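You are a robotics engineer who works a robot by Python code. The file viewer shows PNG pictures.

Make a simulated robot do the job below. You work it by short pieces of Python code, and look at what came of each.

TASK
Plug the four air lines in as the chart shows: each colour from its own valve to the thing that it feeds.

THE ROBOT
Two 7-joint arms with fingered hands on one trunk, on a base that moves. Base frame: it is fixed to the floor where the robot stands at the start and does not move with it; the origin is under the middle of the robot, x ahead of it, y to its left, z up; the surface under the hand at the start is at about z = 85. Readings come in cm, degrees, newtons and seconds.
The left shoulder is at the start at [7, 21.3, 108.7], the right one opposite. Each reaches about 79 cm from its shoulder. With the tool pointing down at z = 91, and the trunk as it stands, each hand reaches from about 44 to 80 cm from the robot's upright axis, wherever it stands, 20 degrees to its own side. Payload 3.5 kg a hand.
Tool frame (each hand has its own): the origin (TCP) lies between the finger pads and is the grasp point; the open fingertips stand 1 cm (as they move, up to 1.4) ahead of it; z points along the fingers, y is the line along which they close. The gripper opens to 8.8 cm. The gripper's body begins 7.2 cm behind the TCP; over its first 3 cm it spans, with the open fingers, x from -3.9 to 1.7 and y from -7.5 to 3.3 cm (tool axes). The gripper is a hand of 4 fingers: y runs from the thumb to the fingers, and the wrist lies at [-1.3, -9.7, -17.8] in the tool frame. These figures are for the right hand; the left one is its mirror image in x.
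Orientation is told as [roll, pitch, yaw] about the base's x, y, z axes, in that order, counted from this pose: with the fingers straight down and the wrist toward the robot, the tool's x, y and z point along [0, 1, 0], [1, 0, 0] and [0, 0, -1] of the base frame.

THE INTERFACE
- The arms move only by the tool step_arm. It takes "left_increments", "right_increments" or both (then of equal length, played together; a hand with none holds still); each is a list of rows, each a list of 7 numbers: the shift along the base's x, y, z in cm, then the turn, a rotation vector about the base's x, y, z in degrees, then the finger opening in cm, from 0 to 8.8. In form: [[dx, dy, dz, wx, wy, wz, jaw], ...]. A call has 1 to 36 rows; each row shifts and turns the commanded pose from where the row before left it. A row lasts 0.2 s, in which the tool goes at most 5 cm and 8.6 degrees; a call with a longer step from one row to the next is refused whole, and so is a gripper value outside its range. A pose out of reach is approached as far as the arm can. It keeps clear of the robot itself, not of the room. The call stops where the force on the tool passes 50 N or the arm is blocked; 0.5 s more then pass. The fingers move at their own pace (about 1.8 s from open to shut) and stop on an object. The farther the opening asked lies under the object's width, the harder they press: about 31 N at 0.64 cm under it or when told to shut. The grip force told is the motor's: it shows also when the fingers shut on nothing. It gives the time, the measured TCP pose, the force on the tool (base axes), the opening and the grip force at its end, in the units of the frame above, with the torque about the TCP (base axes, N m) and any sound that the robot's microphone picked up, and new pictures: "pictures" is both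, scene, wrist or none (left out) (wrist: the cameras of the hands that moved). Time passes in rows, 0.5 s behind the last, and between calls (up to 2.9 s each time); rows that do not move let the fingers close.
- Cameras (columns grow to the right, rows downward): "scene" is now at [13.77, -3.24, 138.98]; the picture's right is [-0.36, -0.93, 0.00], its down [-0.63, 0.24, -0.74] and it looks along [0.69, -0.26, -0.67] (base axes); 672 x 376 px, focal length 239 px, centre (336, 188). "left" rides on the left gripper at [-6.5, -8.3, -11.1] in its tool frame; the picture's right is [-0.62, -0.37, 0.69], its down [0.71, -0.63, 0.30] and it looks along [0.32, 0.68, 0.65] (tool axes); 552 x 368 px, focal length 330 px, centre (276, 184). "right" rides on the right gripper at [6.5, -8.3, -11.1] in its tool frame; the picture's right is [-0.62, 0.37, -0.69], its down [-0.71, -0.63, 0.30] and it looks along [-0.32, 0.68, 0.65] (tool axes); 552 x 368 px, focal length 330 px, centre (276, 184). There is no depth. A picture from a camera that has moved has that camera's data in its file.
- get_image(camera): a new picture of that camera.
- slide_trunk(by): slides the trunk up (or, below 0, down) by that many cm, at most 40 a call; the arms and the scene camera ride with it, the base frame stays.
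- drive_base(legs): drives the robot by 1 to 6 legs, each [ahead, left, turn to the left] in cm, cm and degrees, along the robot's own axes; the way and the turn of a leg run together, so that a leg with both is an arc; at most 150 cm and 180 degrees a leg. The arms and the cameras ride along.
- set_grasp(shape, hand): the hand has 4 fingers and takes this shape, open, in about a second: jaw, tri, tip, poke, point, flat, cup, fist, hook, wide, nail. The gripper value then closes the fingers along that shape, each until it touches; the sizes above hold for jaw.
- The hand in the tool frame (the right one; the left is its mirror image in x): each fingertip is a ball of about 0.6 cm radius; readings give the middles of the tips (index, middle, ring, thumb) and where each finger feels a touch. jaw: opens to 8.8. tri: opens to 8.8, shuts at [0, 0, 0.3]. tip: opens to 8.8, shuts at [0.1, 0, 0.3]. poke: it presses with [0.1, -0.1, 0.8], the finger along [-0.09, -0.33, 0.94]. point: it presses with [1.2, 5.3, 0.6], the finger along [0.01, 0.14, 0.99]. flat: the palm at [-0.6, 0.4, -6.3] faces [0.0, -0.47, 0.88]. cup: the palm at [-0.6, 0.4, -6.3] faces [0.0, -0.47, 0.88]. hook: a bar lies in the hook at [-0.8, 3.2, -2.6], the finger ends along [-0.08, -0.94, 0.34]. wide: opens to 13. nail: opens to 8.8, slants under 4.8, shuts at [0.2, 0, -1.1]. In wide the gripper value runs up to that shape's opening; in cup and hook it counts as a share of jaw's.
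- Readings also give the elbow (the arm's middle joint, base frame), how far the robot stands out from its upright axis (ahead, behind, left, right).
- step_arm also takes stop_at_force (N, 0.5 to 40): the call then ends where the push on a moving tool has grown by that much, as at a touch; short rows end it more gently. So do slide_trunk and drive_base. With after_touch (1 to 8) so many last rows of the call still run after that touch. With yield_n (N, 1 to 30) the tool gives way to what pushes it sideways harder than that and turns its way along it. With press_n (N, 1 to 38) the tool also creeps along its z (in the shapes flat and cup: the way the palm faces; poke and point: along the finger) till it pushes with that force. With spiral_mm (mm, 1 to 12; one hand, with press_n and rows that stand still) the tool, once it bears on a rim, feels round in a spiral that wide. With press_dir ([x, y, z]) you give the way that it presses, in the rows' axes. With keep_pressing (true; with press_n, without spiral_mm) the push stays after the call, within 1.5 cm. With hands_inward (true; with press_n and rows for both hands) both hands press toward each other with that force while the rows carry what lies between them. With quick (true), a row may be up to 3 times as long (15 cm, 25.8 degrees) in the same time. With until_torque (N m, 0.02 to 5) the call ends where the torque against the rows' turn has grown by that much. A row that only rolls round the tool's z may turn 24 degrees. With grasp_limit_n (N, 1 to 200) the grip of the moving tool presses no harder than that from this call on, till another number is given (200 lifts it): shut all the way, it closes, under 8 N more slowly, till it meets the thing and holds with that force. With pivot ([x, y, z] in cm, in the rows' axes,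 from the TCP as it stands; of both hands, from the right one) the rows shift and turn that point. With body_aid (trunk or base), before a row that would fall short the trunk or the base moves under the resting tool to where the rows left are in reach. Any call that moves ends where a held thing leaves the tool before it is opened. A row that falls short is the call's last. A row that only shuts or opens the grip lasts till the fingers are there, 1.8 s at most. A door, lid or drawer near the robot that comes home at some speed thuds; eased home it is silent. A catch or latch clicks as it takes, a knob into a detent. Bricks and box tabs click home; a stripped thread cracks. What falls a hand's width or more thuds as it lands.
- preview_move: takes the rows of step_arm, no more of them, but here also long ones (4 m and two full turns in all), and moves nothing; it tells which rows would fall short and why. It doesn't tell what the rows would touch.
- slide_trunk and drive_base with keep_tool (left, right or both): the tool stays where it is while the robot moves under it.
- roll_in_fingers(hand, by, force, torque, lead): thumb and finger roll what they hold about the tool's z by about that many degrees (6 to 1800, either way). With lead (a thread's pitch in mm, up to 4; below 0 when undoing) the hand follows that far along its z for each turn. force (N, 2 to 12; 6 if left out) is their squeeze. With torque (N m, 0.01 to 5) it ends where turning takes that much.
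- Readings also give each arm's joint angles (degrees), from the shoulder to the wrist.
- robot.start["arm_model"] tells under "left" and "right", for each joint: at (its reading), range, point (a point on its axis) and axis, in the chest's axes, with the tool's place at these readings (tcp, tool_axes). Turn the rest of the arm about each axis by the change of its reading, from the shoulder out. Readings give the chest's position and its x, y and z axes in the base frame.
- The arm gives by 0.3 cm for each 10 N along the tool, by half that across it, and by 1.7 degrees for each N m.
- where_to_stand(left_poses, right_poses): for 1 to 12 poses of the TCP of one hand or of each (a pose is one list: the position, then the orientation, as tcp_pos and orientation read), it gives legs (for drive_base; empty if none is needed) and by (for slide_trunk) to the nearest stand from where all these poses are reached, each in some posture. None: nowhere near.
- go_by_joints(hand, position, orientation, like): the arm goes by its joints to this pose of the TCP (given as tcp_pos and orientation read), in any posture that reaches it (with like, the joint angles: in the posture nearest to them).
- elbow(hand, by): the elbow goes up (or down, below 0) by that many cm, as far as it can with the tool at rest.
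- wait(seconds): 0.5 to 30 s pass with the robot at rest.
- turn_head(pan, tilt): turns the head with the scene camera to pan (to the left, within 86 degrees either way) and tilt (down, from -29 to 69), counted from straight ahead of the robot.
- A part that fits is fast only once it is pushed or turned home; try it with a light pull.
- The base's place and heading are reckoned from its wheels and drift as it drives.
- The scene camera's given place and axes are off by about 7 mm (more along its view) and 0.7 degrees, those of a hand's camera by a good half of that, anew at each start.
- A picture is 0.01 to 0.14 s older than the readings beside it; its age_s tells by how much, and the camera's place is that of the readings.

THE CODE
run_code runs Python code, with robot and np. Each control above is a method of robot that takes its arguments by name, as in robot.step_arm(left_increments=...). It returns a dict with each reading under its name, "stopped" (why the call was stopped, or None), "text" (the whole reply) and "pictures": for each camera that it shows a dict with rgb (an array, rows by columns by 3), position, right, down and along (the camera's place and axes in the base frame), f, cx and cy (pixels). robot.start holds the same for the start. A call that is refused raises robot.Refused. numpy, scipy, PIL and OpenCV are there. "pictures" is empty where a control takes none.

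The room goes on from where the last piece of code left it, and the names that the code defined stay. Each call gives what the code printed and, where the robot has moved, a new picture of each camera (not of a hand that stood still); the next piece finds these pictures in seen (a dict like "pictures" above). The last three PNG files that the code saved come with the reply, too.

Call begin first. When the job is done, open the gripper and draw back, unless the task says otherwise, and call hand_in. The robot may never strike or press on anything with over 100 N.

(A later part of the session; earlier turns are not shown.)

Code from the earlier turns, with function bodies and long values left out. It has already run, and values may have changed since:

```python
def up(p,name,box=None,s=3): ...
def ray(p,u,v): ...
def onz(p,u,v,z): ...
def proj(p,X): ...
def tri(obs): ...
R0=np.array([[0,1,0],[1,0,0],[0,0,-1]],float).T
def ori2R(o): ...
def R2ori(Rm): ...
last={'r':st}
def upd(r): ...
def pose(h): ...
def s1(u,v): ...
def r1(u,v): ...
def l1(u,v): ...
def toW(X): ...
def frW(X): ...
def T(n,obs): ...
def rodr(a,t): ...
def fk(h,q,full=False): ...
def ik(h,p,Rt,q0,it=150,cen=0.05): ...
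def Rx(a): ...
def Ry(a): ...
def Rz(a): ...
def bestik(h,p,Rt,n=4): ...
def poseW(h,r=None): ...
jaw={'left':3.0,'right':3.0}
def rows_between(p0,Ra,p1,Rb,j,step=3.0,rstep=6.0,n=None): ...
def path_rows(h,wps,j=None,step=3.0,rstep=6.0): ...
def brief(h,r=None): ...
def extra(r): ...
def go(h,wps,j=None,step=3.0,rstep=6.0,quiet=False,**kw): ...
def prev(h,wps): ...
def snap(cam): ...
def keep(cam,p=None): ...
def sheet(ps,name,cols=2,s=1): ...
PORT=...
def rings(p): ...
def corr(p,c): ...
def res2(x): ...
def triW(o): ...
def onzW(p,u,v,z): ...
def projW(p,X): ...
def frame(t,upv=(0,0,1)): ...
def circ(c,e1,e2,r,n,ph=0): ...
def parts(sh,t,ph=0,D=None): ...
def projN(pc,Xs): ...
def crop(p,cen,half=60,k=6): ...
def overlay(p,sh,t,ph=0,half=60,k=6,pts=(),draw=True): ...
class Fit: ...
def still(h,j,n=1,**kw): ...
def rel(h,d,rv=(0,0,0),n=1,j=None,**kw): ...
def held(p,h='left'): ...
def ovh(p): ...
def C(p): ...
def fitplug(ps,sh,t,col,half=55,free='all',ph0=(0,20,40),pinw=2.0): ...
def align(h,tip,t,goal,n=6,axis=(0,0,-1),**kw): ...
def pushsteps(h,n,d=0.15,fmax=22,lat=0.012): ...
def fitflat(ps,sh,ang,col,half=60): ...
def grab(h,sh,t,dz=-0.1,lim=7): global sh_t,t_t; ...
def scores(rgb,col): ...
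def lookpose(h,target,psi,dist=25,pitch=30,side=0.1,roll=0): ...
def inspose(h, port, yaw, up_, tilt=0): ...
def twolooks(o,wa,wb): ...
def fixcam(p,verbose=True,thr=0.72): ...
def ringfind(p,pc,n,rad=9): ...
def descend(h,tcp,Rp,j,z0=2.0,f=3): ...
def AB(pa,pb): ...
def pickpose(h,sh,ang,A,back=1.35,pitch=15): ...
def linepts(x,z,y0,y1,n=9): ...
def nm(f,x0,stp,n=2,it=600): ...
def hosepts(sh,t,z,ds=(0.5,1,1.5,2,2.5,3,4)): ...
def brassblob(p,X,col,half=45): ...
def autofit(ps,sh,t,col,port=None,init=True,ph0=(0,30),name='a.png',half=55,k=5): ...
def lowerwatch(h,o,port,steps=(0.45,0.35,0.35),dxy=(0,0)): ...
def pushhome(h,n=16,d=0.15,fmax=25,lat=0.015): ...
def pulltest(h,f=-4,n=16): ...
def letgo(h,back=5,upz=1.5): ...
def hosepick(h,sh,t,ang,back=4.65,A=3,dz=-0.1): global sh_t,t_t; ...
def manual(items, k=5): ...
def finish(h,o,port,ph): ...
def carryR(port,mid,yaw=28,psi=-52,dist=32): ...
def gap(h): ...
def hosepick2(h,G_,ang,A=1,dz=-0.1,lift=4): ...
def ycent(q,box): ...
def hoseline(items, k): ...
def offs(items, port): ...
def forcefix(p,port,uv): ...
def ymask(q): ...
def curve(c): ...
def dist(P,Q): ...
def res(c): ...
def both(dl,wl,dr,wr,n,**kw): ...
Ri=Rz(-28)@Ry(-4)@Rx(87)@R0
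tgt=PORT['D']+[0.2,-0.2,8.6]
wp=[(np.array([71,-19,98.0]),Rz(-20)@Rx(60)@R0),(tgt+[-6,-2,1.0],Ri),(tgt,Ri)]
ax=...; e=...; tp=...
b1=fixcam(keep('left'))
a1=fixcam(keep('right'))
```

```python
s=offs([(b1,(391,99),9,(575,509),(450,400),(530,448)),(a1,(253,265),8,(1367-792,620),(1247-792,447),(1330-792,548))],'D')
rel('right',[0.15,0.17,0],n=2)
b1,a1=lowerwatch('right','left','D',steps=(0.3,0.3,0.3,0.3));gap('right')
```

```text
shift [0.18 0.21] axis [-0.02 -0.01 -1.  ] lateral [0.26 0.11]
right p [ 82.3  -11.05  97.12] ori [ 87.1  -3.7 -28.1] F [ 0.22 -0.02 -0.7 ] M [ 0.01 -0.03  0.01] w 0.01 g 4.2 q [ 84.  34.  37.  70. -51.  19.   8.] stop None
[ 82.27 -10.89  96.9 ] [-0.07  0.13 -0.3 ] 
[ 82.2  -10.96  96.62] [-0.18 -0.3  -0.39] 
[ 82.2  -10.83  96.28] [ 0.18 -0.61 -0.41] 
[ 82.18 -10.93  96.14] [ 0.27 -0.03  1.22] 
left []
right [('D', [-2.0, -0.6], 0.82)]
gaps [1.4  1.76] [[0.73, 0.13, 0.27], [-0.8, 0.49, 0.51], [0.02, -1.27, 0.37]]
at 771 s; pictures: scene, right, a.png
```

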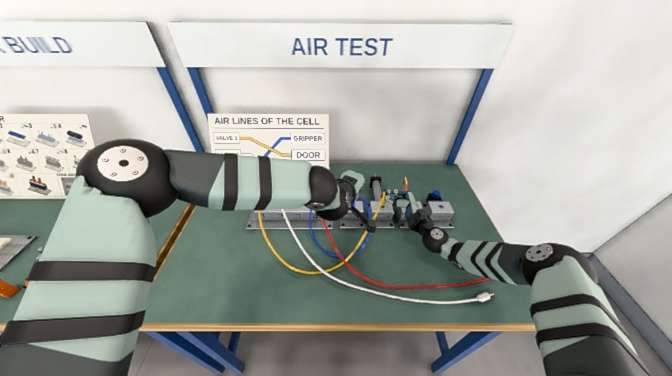

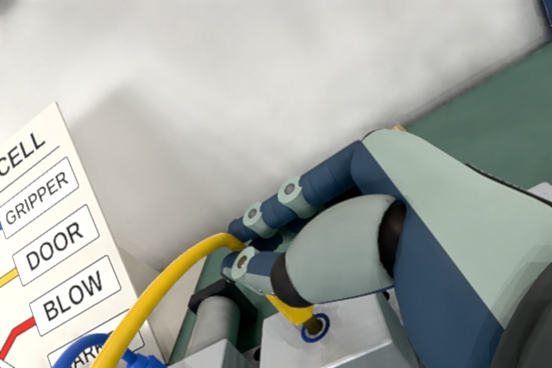

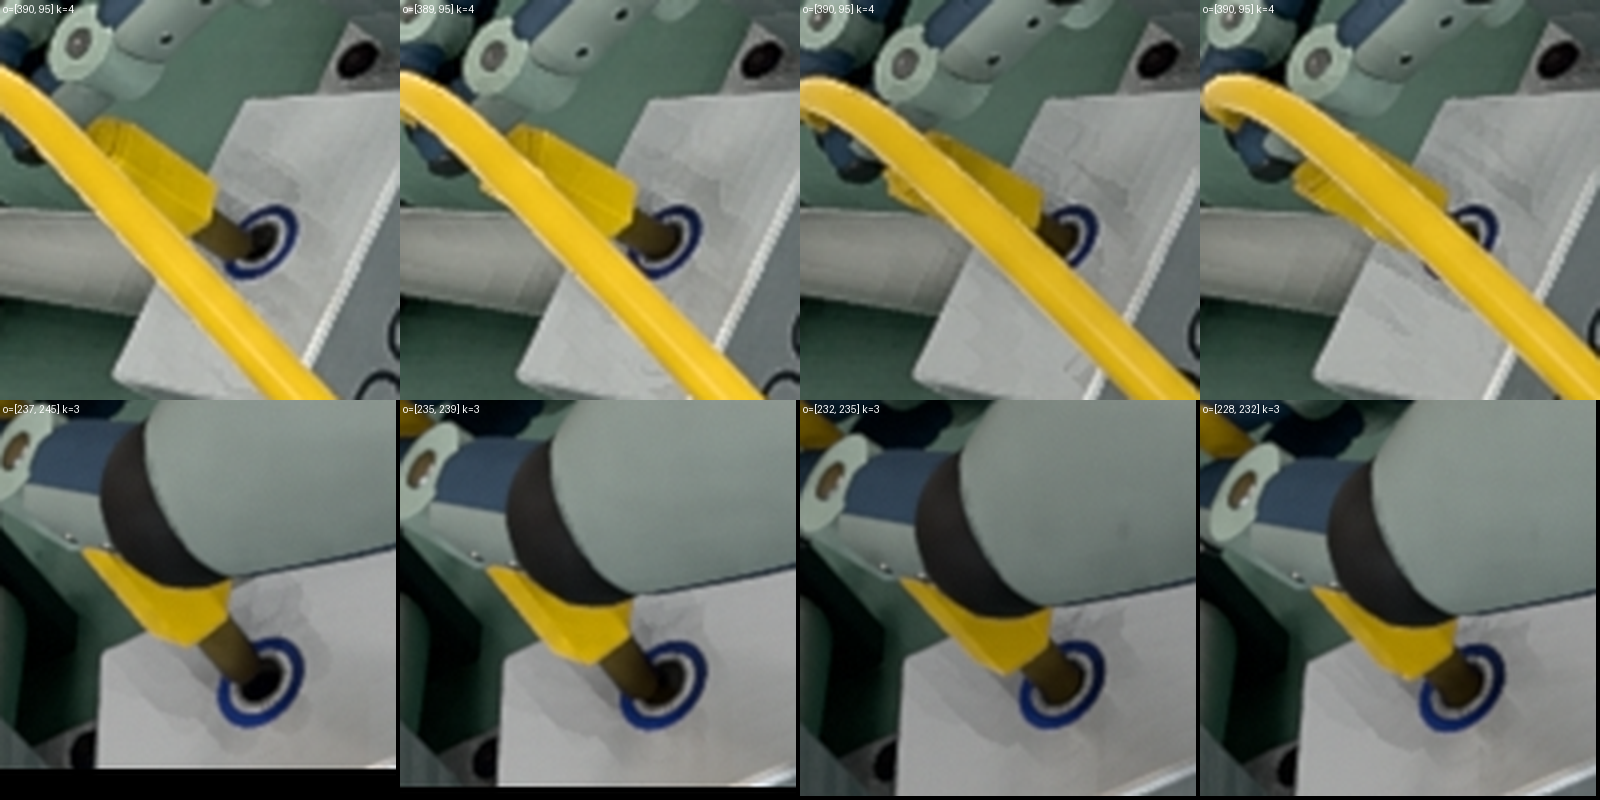

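```python
rel('right',[0,-0.1,0],n=1)
ok=finish('right','left','D',0);gap('right')
```

```text
right p [ 82.17 -10.94  96.13] ori [ 87.   -3.7 -28.1] F [ 0.34 -0.3   2.1 ] M [ 0.01 -0.04  0.01] w 0.01 g 3.2 q [ 82.  33.  37.  68. -52.  19.   8.] stop None
right p [ 82.17 -10.94  96.1 ] ori [ 87.   -3.7 -28.1] F [-0.04  0.09  1.9 ] M [0.01 0.   0.01] w 0.01 g 8.0 q [ 82.  33.  37.  68. -52.  19.   8.] stop None
   > left_mean force: [-0.13, 0.13, -0.07]
   > right_mean force: [0.23, 0.03, 1.75]
0 [ 82.1  -10.94  95.96] [0.34 0.11 2.19] 0.01 18.1 [] 
1 [ 82.15 -11.01  95.87] [ 0.31 -0.05  2.6 ] 0.01 18.3 [] 
2 [ 82.2  -11.03  95.82] [0.19 0.16 3.28] 0.01 17.8 [] 
3 [ 82.27 -10.99  95.48] [ 0.03 -0.4   4.58] 0.01 18.1 [] 
right p [ 82.24 -10.98  95.49] ori [ 86.9  -4.  -28.2] F [-0.44 -1.04  3.6 ] M [ 0.04 -0.04  0.02] w 0.01 g 29.9 q [ 81.  32.  37.  66. -53.  19.   8.] stop None
   > left_mean force: [-0.19, 0.03, -0.1]
   > right_mean force: [0.32, -0.16, 3.62]
0 [ 82.3  -11.02  95.46] [-0.22 -0.13  4.45] 29.9 [] 
1 [ 82.22 -11.06  95.46] [-0.   -0.04  4.81] 29.8 [] 
2 [ 82.26 -10.88  95.2 ] [-0.   -0.35  6.21] 30.9 [] 
3 [ 82.19 -11.    95.16] [ 0.34 -0.25  6.91] 30.2 [] 
4 [ 82.17 -11.01  95.13] [ 0.26 -0.24  7.56] 30.3 [] 
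5 [ 82.27 -11.02  95.18] [ 0.33 -0.76  8.67] 30.1 [] 
6 [ 82.19 -11.11  95.07] [ 0.36 -0.47  9.07] 29.9 [] 
7 [ 82.23 -11.06  94.96] [ 1.04 -0.87 10.59] 29.9 [] 
8 [ 82.36 -11.1   94.86] [ 1.23 -1.23 12.04] 29.8 [] 
9 [ 82.33 -11.23  94.77] [ 1.63 -1.4  12.97] 30.3 [] 
10 [ 82.47 -11.13  94.76] [ 2.04 -1.3  13.89] 29.9 [] 
11 [ 82.49 -11.23  94.52] [ 2.16 -0.96 13.96] 29.8 [] 
12 [ 82.69 -11.19  94.72] [0.13 0.48 6.8 ] 29.9 [] stopped in row 2 (right hand): the force on the tool passed its limit at 70 N (the readings are from after the stop); the commanded pose is now the measured one
False
left []
gaps [1.16 1.28] [[0.89, 0.22, 0.35], [-0.61, 0.34, 0.42], [0.1, -0.94, 0.31]]
at 786 s; hardest force stop 70 N; pictures: scene, right, a.png
```

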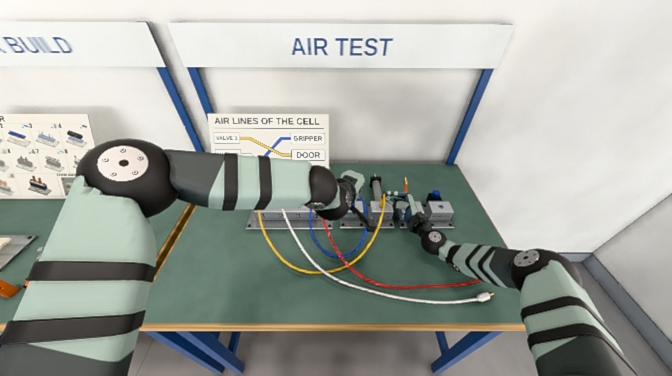

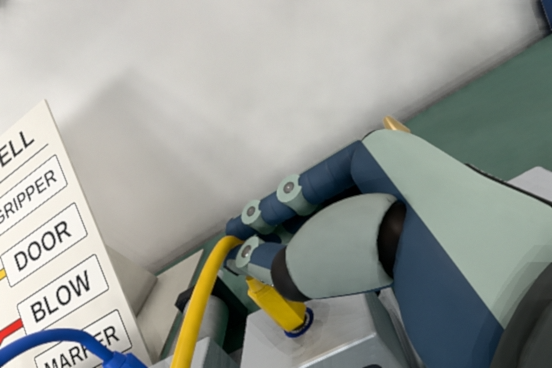

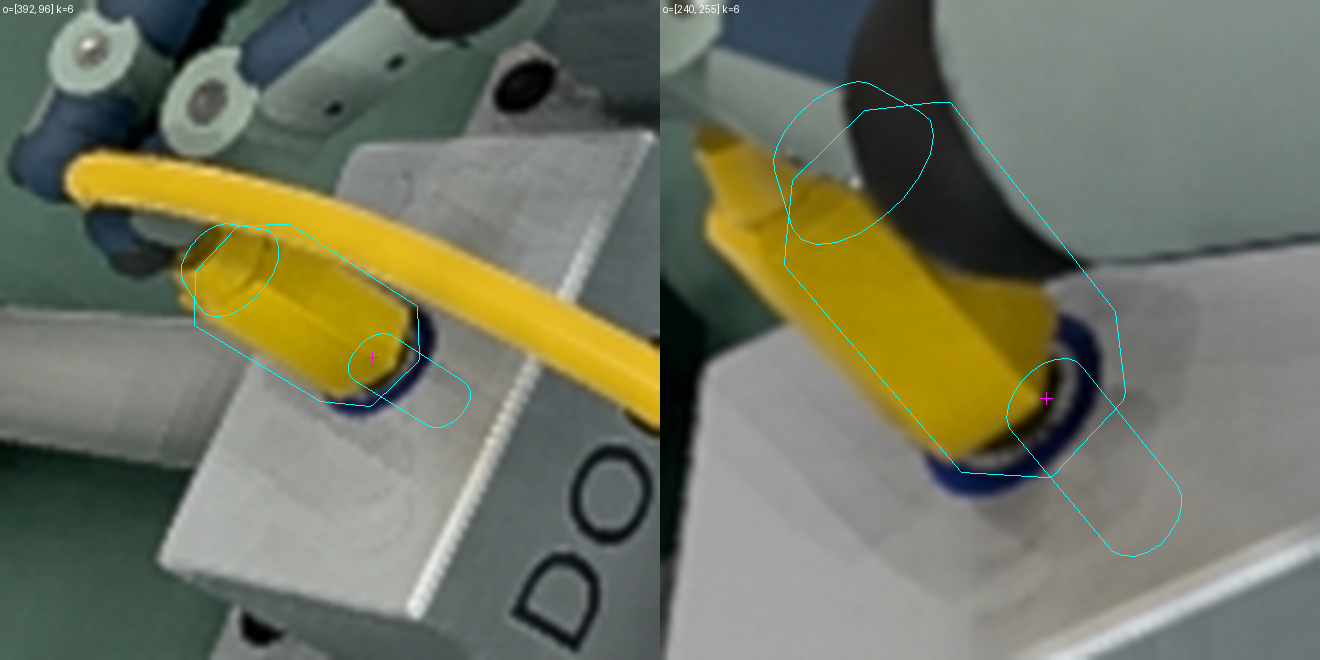

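```python
print(last['r']['text'])
a1=keep('right');b1=keep('left')
p,Rm=poseW('right');ft=np.array(last['r']['right_fingertips']);print([p+Rm@f for f in ft])
sheet([up_ for up_ in (crop(b1,(430,110),110,4)[0],crop(a1,(330,270),110,4)[0])],'a.png',2)
```

```text
time: 785.9
left_tcp_pos: [67.26, -26.95, 104.93]
left_orientation: [8.7, -21.5, -48.0]
left_force: [0.2, -0.4, 0.6]
left_moment: [0.02, -0.01, 0.0]
left_width: 2.43
left_grip_force: 0.0
left_shape: tri
left_fingertips: [[-0.77, 1.77, 0.34], [0.71, 1.82, 0.34], [2.2, -0.57, -4.68], [-0.02, -1.84, 0.35]]
left_joint angles: [117.7, 8.3, 63.8, 98.3, 45.2, 32.3, -30.0]
left_elbow: [54.8, 8.17, 132.02]
right_tcp_pos: [72.4, -41.48, 94.72]
right_orientation: [88.1, -4.3, -50.6]
right_force: [0.3, 0.4, 6.8]
right_moment: [0.03, -0.01, 0.0]
right_width: 0.01
right_grip_force: 29.9
right_shape: tri
right_fingertips: [[0.89, 0.22, 0.35], [-0.61, 0.34, 0.42], [-2.11, -0.21, -5.53], [0.1, -0.94, 0.31]]
right_joint angles: [78.1, 31.0, 38.0, 61.1, -53.9, 18.5, 10.1]
right_elbow: [31.6, -44.92, 111.6]
right joints allow a turn about the tool's z of: [120.0, -20.0]
trunk travel left (down, up): [-75.5, 8.5]
robot x, y, heading: [14.91, -0.55, -22.1]
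stands out: [70.9, 26.5, 29.0, 42.5]
chest position: [15.22, -0.72, 119.05]
chest axes: [[0.9271, -0.3749, -0.003], [0.3749, 0.9271, 0.0009], [0.0024, -0.002, 1.0]]
head pan, tilt: [-0.1, 42.0]
stops so far: 1, the hardest at 70 N
stopped in row 2 (right hand): the force on the tool passed its limit at 70 N (the readings are from after the stop); the commanded pose is now the measured one
[array([ 83.  , -10.93,  95.61]), array([ 83.22, -11.03,  94.12]), array([ 79.96, -16.08,  92.78]), array([ 82.01, -10.47,  94.74])]
at 786 s; pictures: a.png
```

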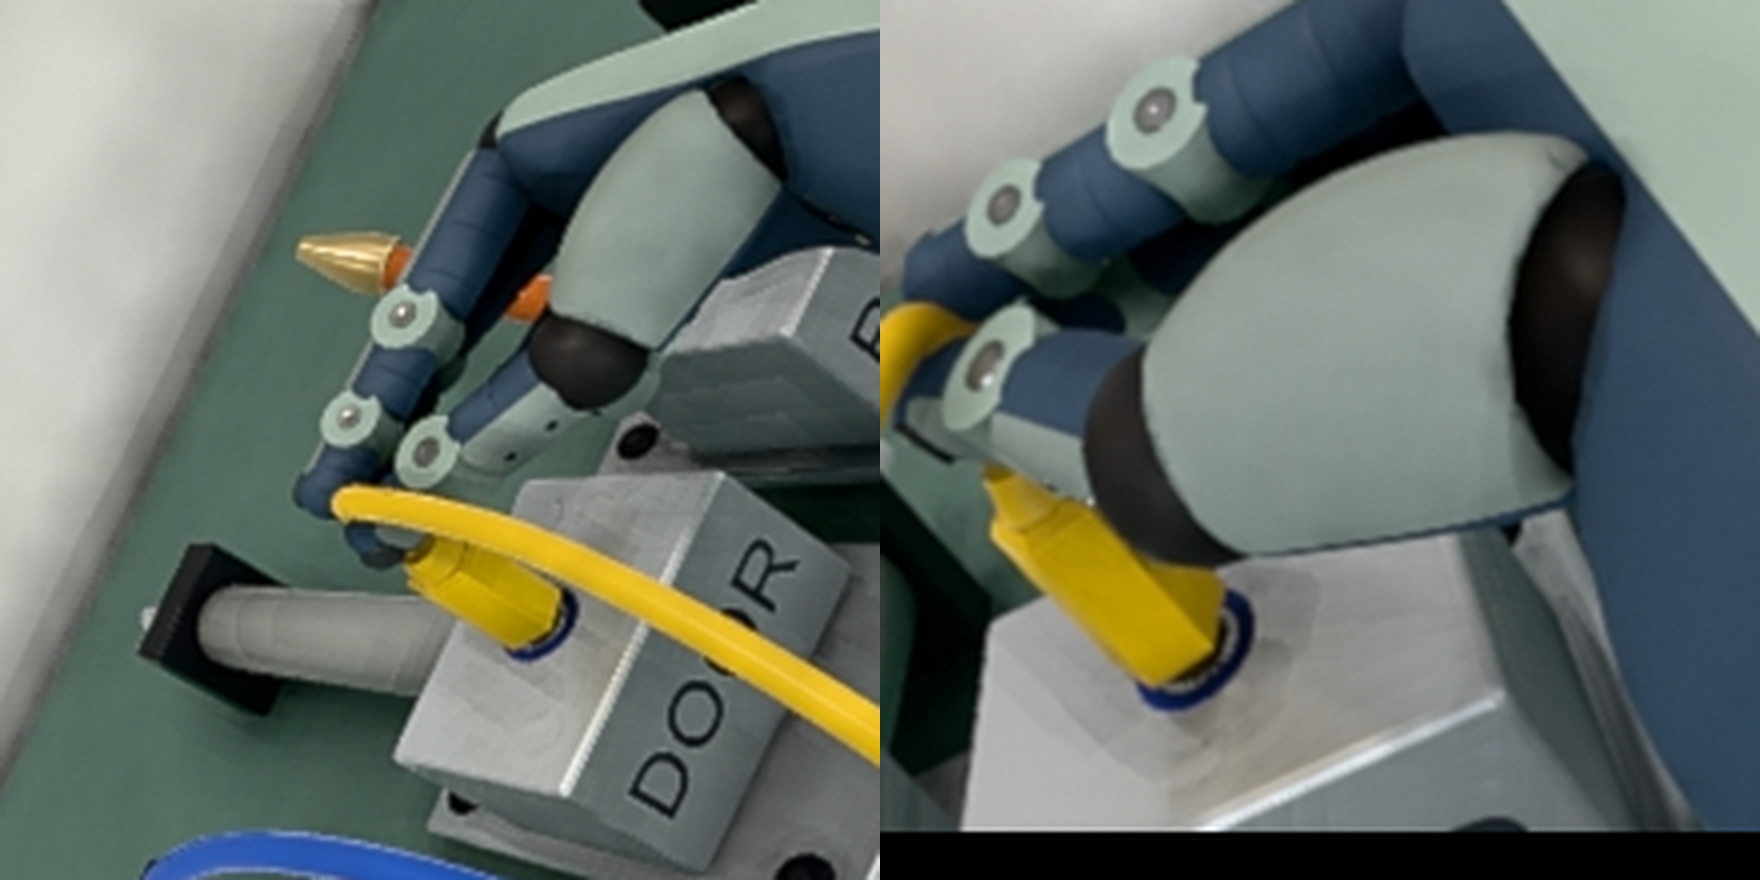

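```python
rel('right',[0,0,0.25],n=2)
still('right',0,3,grasp_limit_n=6)
jaw['right']=2.6
upd(robot.step_arm(right_increments=[[0,0,0,0,0,0,2.6]]*2))
p,Rm=poseW('right');rel('right',-Rm[:,2]*3.5+[0,0,2.0],n=6)
upd(robot.wait(seconds=0.5))
b1=fixcam(keep('left'));a1=fixcam(keep('right'))
sheet([overlay(q,PORT['D']+[0,0,0.5],[0,0,-1],0,half=hf,k=k,draw=False,pts=[PORT['D']]) for q,hf,k in ((b1,44,9),(a1,66,6))],'a.png',2)
```

```text
right p [ 82.66 -11.23  94.91] ori [ 87.8  -4.3 -28.4] F [1.33 0.97 4.  ] M [0. 0. 0.] w 0.01 g 29.7 q [ 79.  31.  38.  62. -54.  19.  10.] stop None
   > stops so far: 1, the hardest at 70 N
right p [ 82.66 -11.26  94.89] ori [ 87.8  -4.3 -28.4] F [ 1.97 -1.14  3.9 ] M [ 0.03  0.02 -0.01] w 0.01 g 7.3 q [ 78.  31.  38.  62. -54.  19.  10.] stop None
   > left_mean force: [0.13, 0.25, -0.21]
   > right_mean force: [0.84, -0.41, 4.68]
   > stops so far: 1, the hardest at 70 N
right p [ 81.22 -14.2   96.57] ori [ 87.8  -4.2 -28.6] F [ 0.39 -0.17 -0.3 ] M [ 0.02  0.02 -0.01] w 2.58 g 0.1 q [ 83.  37.  35.  69. -56.  17.   8.] stop None
   > stops so far: 1, the hardest at 70 N
left [('B', [0.8, -0.0], 0.83)]
right []
at 793 s; pictures: scene, right, a.png
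```

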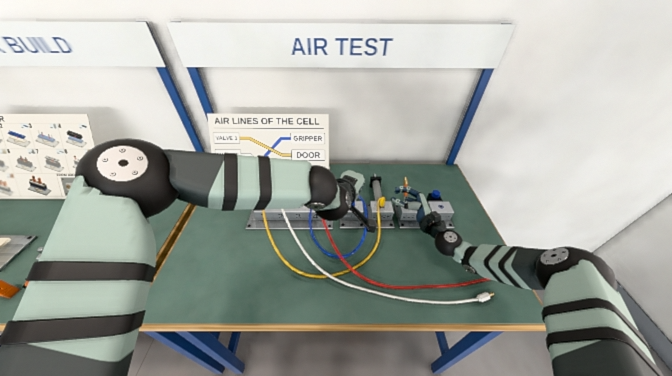

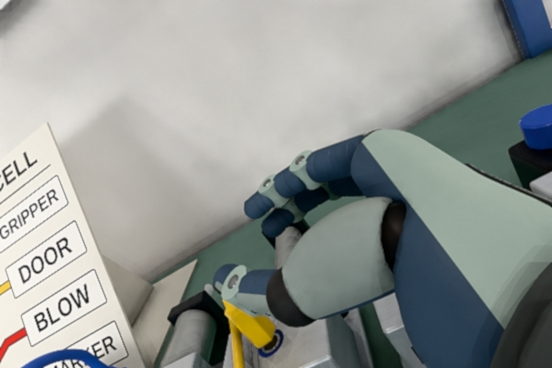

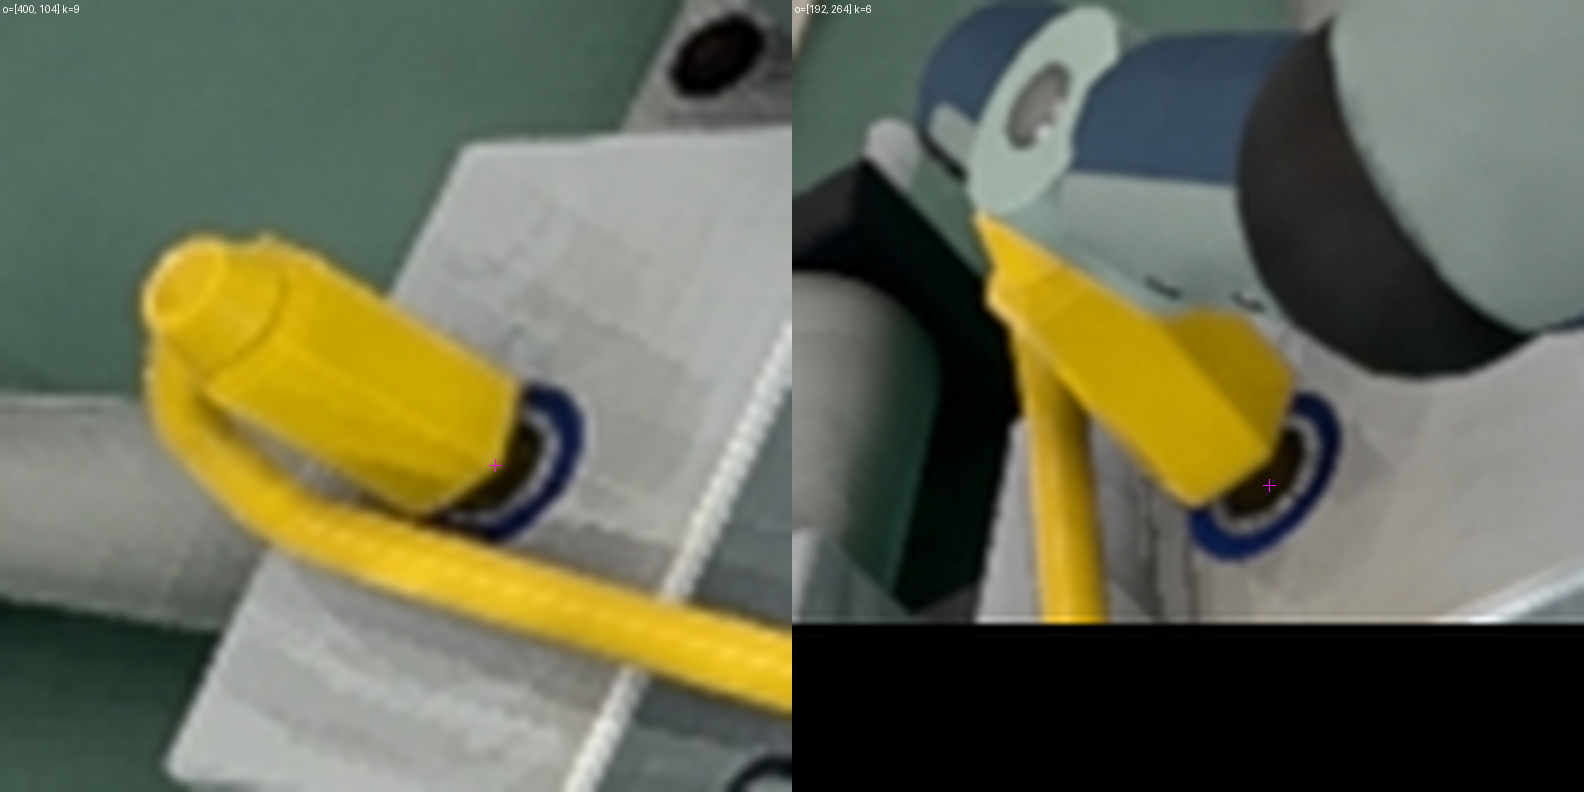

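```python
forcefix(b1,'D',(400+497/9,104+463/9));forcefix(a1,'D',(192+(1264-792)/6,264+476/6))
ims=[]
for ph_ in (0,15,30,45):
    ims.append(overlay(b1,PORT['D']+[0,0,0.45],[0,0,-1],ph_,half=40,k=6))
for ph_ in (0,15,30,45):
    ims.append(overlay(a1,PORT['D']+[0,0,0.45],[0,0,-1],ph_,half=60,k=4))
sheet(ims,'a.png',4)
# corners of the bottom face seen in the two views
for q,o,k,pts in ((b1,(400,104),9,[(523,385),(503,468),(428,515)]),(a1,(192,264),6,[(1195-792,507),(1272-792,455),(1297-792,380)])):
    for z in (90.4,90.55):
        print(z,[np.round((onzW(q,o[0]+u/k,o[1]+v/k,z)-PORT['D'])[:2],2).tolist() for u,v in pts])
```

```text
90.4 [[-0.23, -0.67], [-0.46, 0.18], [0.15, 0.72]]
90.55 [[-0.4, -0.6], [-0.62, 0.24], [-0.02, 0.77]]
90.4 [[-0.33, 0.55], [-0.16, -0.32], [0.6, -0.58]]
90.55 [[-0.5, 0.43], [-0.33, -0.43], [0.43, -0.69]]
at 793 s; pictures: a.png
```

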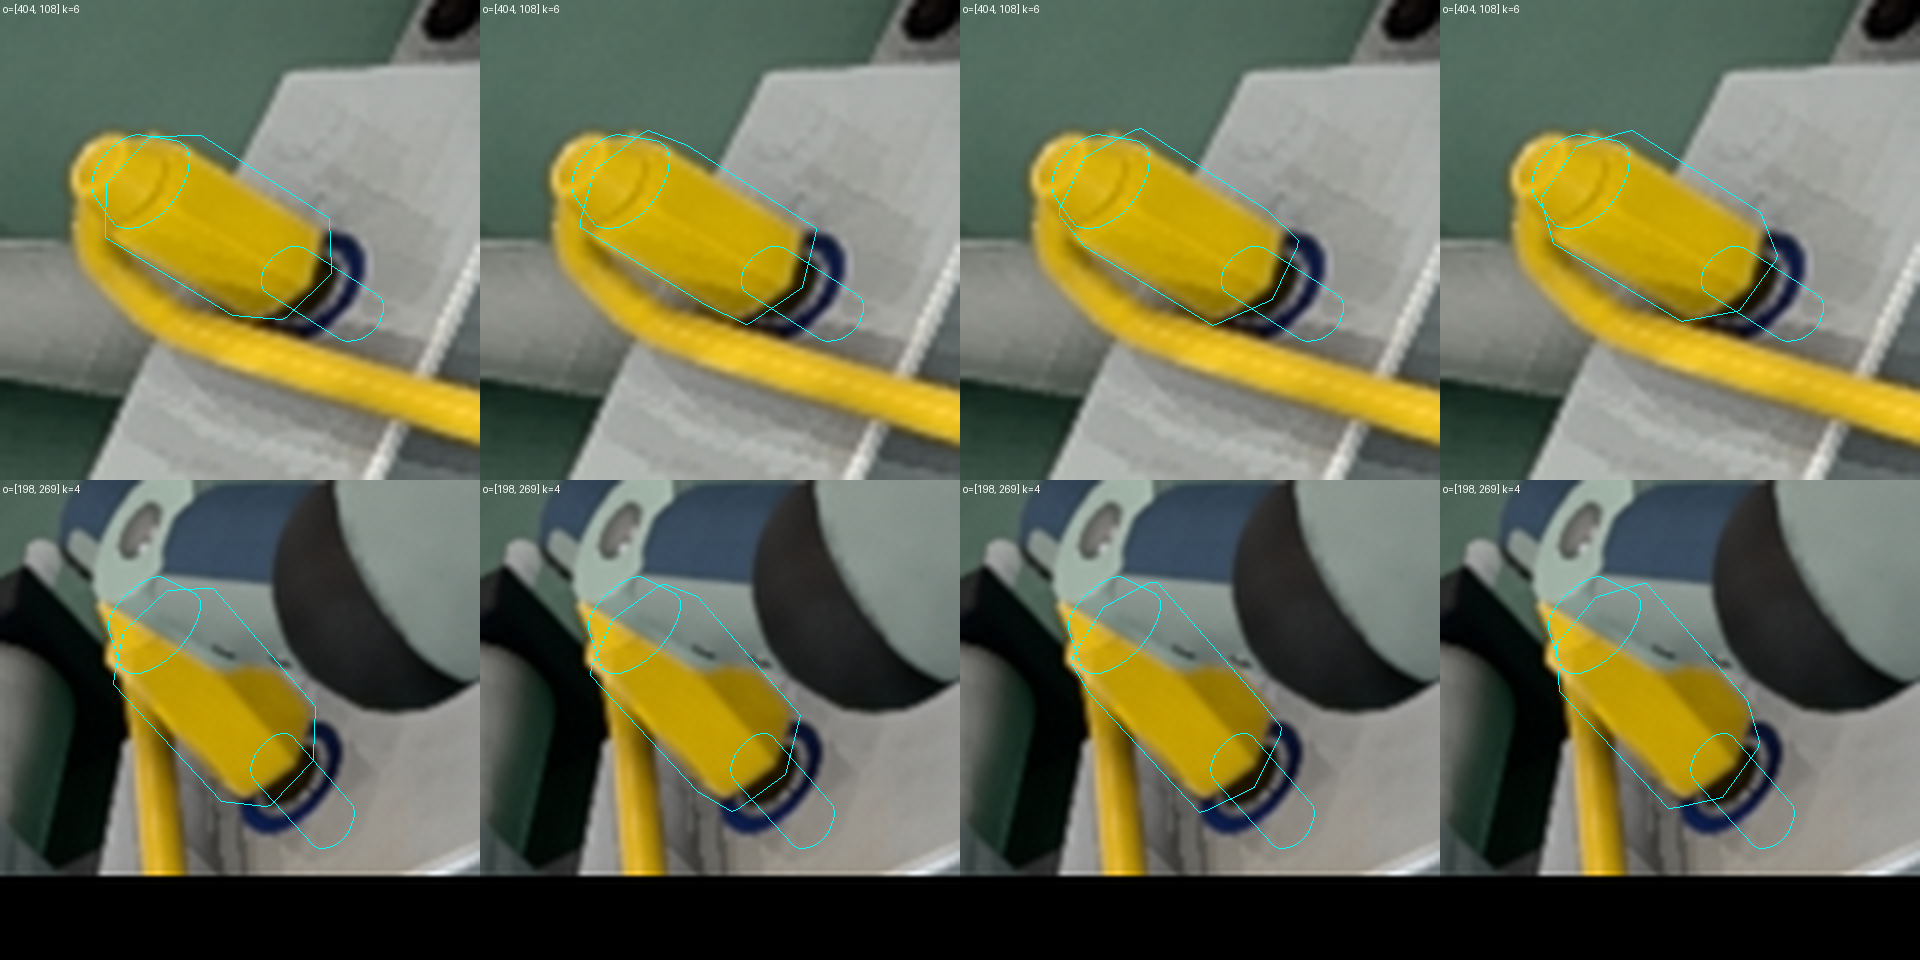

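```python
Rh=Rz(-48)@Rx(63)@R0
Gh=PORT['D']+[0.05,0.08,0.7+1.7]
th=Gh-Rh@np.array([0,-0.05,0.15])
wp=[(th-Rh[:,2]*3.5+[0,0,0.8],Rh),(th-Rh[:,2]*2.0,Rh)]
prev('right',wp+[(th,Rh),(th+[0,0,-1.2],Rh)])
go('right',wp,j=3.0,step=1.0,rstep=4)
go('right',[(th,Rh)],step=0.4,stop_at_force=4)
p,Rm=poseW('right');print(th-p)
b1=fixcam(keep('left'));a1=fixcam(keep('right'))
ft=np.array(last['r']['right_fingertips'])[[0,1,3]]
sheet([overlay(q,PORT['D']+[0,0,1.5],[0,0,-1],0,half=hf,k=k,draw=False,pts=[PORT['D'],Gh]+[p+Rm@f for f in ft]) for q,hf,k in ((b1,57,7),(a1,66,6))],'a.png',2)
```

```text
every row is in reach
right fingertips at the last pose, as now bent (base frame): [[73.0, -42.3, 92.1], [72.3, -42.6, 90.9], [66.8, -42.0, 91.9], [71.2, -38.9, 91.5]]
right p [ 80.4  -12.09  93.6 ] ori [ 62.8  -0.1 -47.9] F [ 0.59  0.67 -1.  ] M [ 0.02 -0.05  0.  ] w 2.9 g 0.1 q [98. 36. 42. 94. -7. 48. 14.] stop None
   > stops so far: 1, the hardest at 70 N
right p [ 82.22 -10.61  92.68] ori [ 62.8  -0.1 -47.8] F [-0.91  0.39  0.1 ] M [-0.02 -0.01  0.01] w 2.9 g 0.0 q [95. 32. 44. 88. -5. 47. 16.] stop None
   > stops so far: 1, the hardest at 70 N
[-0.1  -0.07 -0.14]
left []
right []
at 798 s; pictures: scene, right, a.png
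```

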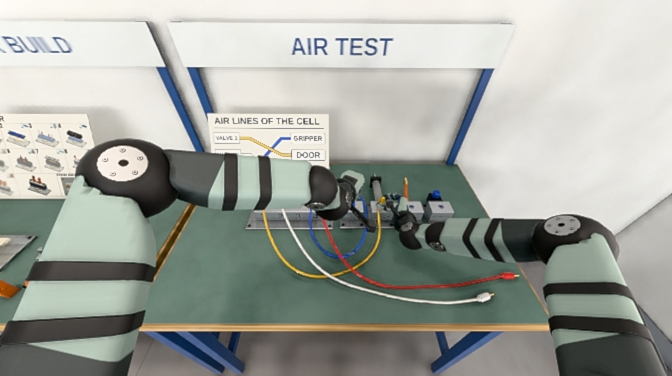

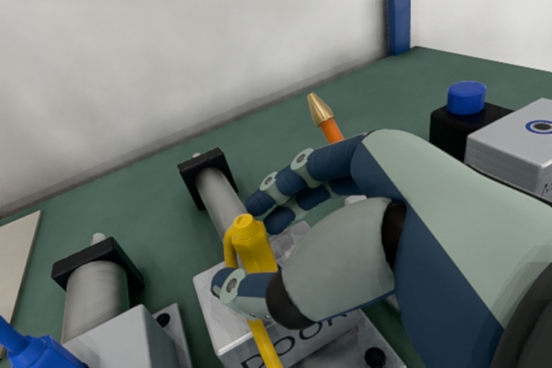

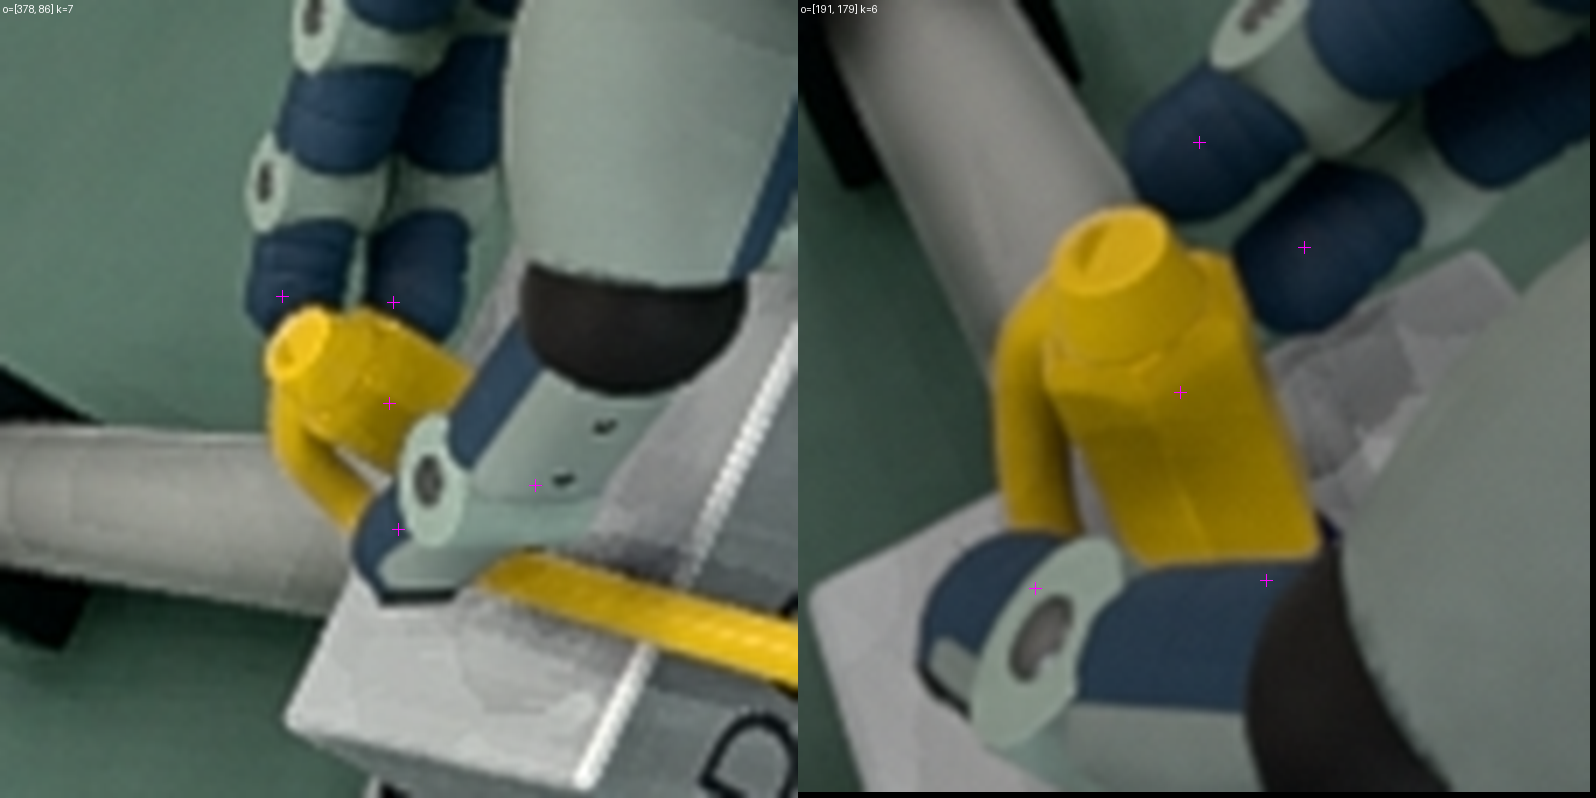

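```python
Xt,e=triW([(b1,378+297/7,86+342/7),(a1,191+(1112-798)/6,179+250/6)]);print(Xt-PORT['D'],e)
ax=(PORT['D']-Xt);ax/=np.linalg.norm(ax)
for d in (0.9,1.6,2.3): print(d,Rm.T@(Xt+ax*d-p))
```

```text
[-0.23  0.17  4.2 ] [[-0.5, -0.0], [0.6, 0.7]]
0.9 [ 0.56 -0.25 -0.43]
1.6 [-0.05 -0.21 -0.1 ]
2.3 [-0.67 -0.16  0.23]
at 798 s; pictures: none, as the robot has not moved
```

```python
dz_=Rm[:,2].copy();dz_[2]=0;dz_/=np.linalg.norm(dz_)
rel('right',-0.22*dz_-0.08*Rm[:,1],n=2)
for i in range(3):
    r=still('right',0,4,grasp_limit_n=8)
    if r['right_grip_force']>7: break
gap('right')
r=still('right',0,4,grasp_limit_n=22);gap('right')
b1=keep('left');a1=keep('right')
sheet([overlay(q,PORT['D']+[0,0,1.5],[0,0,-1],0,half=hf,k=k,draw=False) for q,hf,k in ((b1,57,7),(a1,66,6))],'a.png',2)
```

```text
right p [ 81.92 -10.69  92.6 ] ori [ 62.9  -0.1 -47.7] F [ 1.04  0.1  -0.3 ] M [ 0.   -0.01  0.  ] w 2.9 g 0.1 q [95. 32. 43. 89. -5. 47. 16.] stop None
   > stops so far: 1, the hardest at 70 N
right p [ 81.94 -10.71  92.54] ori [ 62.8  -0.1 -48. ] F [ 1.23 -1.44 -0.5 ] M [ 0.01 -0.02  0.  ] w 1.17 g 7.9 q [95. 32. 43. 89. -5. 47. 16.] stop None
   > left_mean force: [-0.03, -0.13, 0.02]
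   > right_mean force: [0.29, -1.01, 0.09]
   > right_touch: [[0.71, 0.74, 0.37], [-0.63, 0.83, 0.47], -, [-0.02, -0.66, 0.2]]
   > stops so far: 1, the hardest at 70 N
gaps [2.27 2.33] [[0.71, 1.09, 0.31], [-0.66, 1.15, 0.29], [-0.01, -1.18, 0.19]]
right p [ 81.96 -10.79  92.4 ] ori [ 62.8   0.  -47.9] F [ 1.27 -1.53 -0.6 ] M [0.05 0.03 0.01] w 0.82 g 22.0 q [95. 32. 43. 89. -5. 47. 16.] stop None
   > left_mean force: [-0.27, 0.03, -0.26]
   > right_mean force: [1.06, -2.01, 0.22]
   > right_touch: [[0.77, 0.66, 0.24], [-0.33, 0.77, 0.29], -, [0.14, -0.72, 0.28]]
   > stops so far: 1, the hardest at 70 N
gaps [2.06 2.19] [[0.74, 0.97, 0.42], [-0.42, 1.1, 0.32], [0.08, -1.09, 0.21]]
at 802 s; pictures: scene, right, a.png
```

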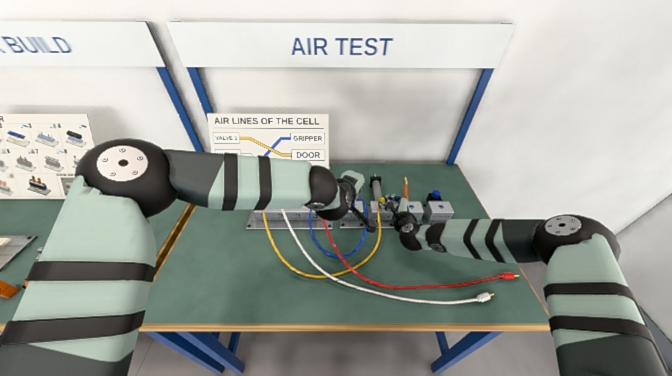

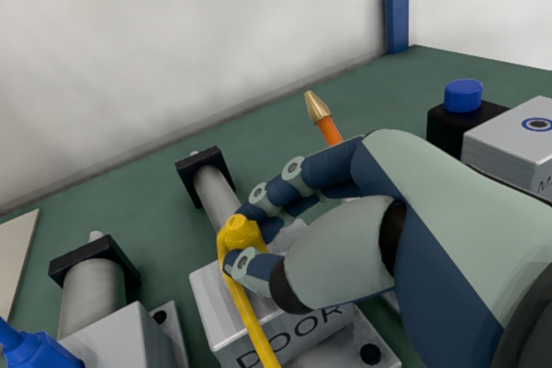

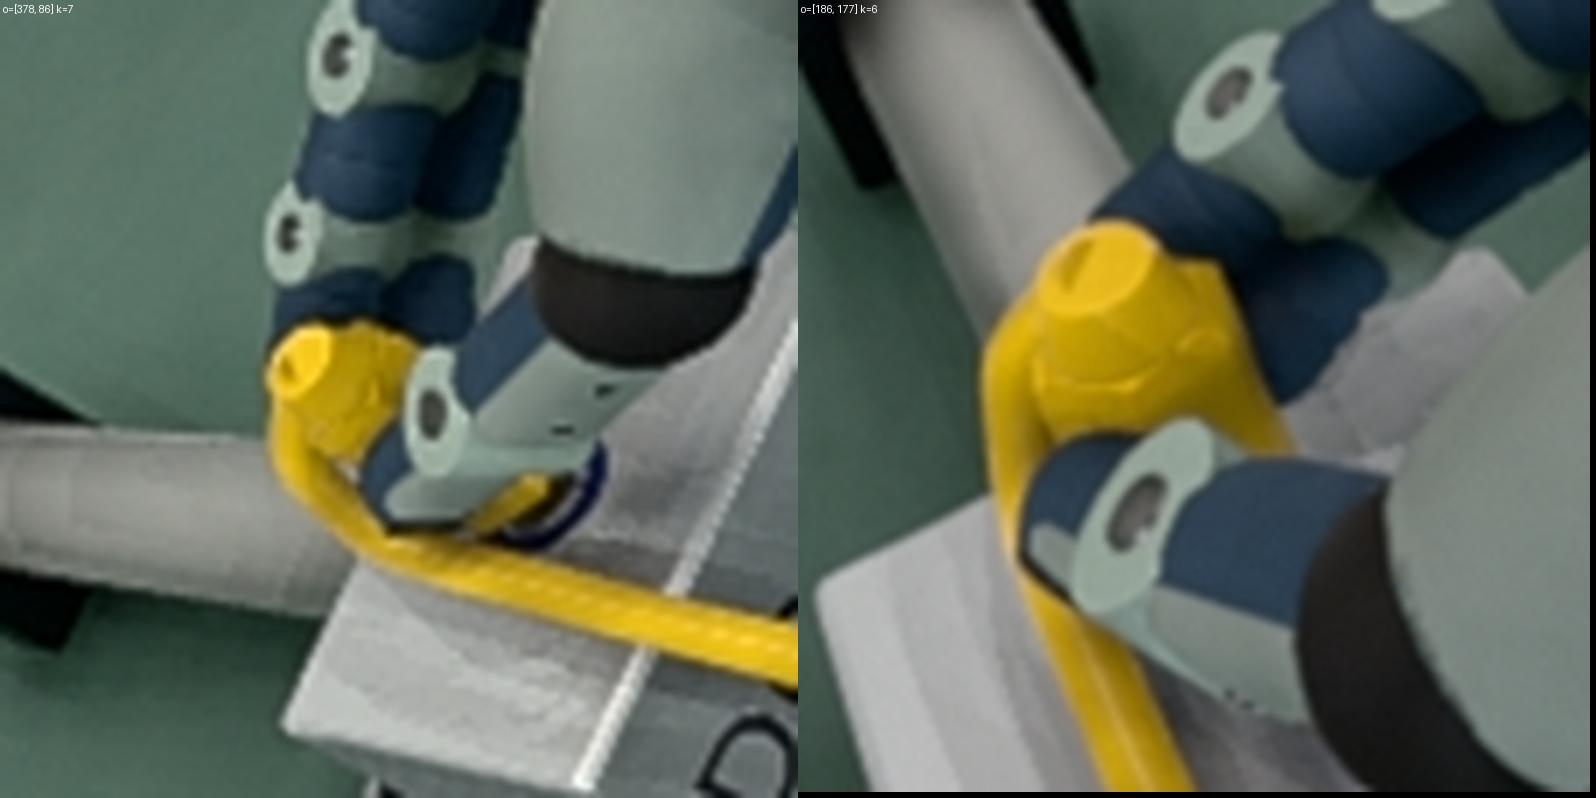

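```python
rel('right',[0.08,-0.15,0],n=1)
r=still('right',0,3,grasp_limit_n=26);gap('right')
ok=pushhome('right',14,d=0.13,fmax=23,lat=0.03);print(ok);gap('right')
b1=keep('left');a1=keep('right')
sheet([overlay(q,PORT['D']+[0,0,1.5],[0,0,-1],0,half=hf,k=k,draw=False) for q,hf,k in ((b1,57,7),(a1,66,6))],'a.png',2)
```

```text
right p [ 82.04 -10.83  92.52] ori [ 62.6   0.1 -47.8] F [-2.17 -0.23 -1.2 ] M [0.05 0.06 0.04] w 0.74 g 22.3 q [95. 32. 43. 89. -5. 46. 16.] stop None
   > right_touch: [[0.78, 0.66, 0.21], [-0.36, 0.66, 0.31], -, [0.08, -0.81, 0.24]]
   > stops so far: 1, the hardest at 70 N
right p [ 82.29 -10.92  92.71] ori [ 63.   -0.1 -47.8] F [ 2.4  -0.86  1.6 ] M [-0.08 -0.13 -0.01] w 0.92 g 25.9 q [95. 32. 43. 88. -5. 46. 16.] stop None
   > left_mean force: [-0.03, 0.01, -0.15]
   > right_mean force: [0.03, 0.02, -0.08]
   > right_touch: [[0.48, 0.76, 0.19], [-1.17, 0.82, 0.27], -, [0.0, -0.83, 0.18]]
   > stops so far: 1, the hardest at 70 N
gaps [2.27 2.11] [[0.42, 1.14, 0.29], [-1.25, 0.98, 0.32], [-0.06, -1.13, 0.25]]
0 [ 82.04 -10.82  92.59] [ 1.14 -1.18  1.19] 26.4 [] 
1 [ 82.04 -10.86  92.65] [0.81 0.06 2.91] 26.3 [] 
2 [ 82.11 -10.88  92.61] [ 0.38 -0.84  6.55] 25.4 [] 
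3 [ 82.33 -11.04  92.49] [-0.44 -1.73  6.63] 26.0 [] 
4 [ 82.35 -11.07  92.46] [-1.55 -0.65  7.98] 26.3 [] 
5 [ 82.31 -11.1   92.45] [ 0.06 -0.49  8.05] 25.5 [] 
6 [ 82.07 -11.04  92.37] [ 0.   -0.88  8.99] 26.3 [] 
7 [ 82.09 -11.05  92.33] [-1.18 -0.39 10.37] 25.8 [] 
8 [ 82.1  -11.06  92.25] [-0.7  -1.52 12.12] 25.9 [] 
9 [ 82.13 -11.09  92.22] [-2.21 -0.99 12.07] 25.9 [] 
10 [ 82.07 -11.02  92.19] [ 0.04 -0.89 13.98] 25.9 [] 
11 [ 82.07 -11.02  92.16] [-0.86 -0.32 15.  ] 25.6 [] 
12 [ 82.07 -11.12  92.1 ] [ 0.13 -0.65 15.81] 26.1 [] 
13 [ 81.76 -11.35  91.52] [-2.09 -1.72 11.65] 25.9 ['heard: snap'] 
True
gaps [2.17 2.09] [[0.8, 0.97, 0.39], [-0.6, 0.89, 0.27], [0.4, -1.2, 0.28]]
at 814 s; pictures: scene, right, a.png
```

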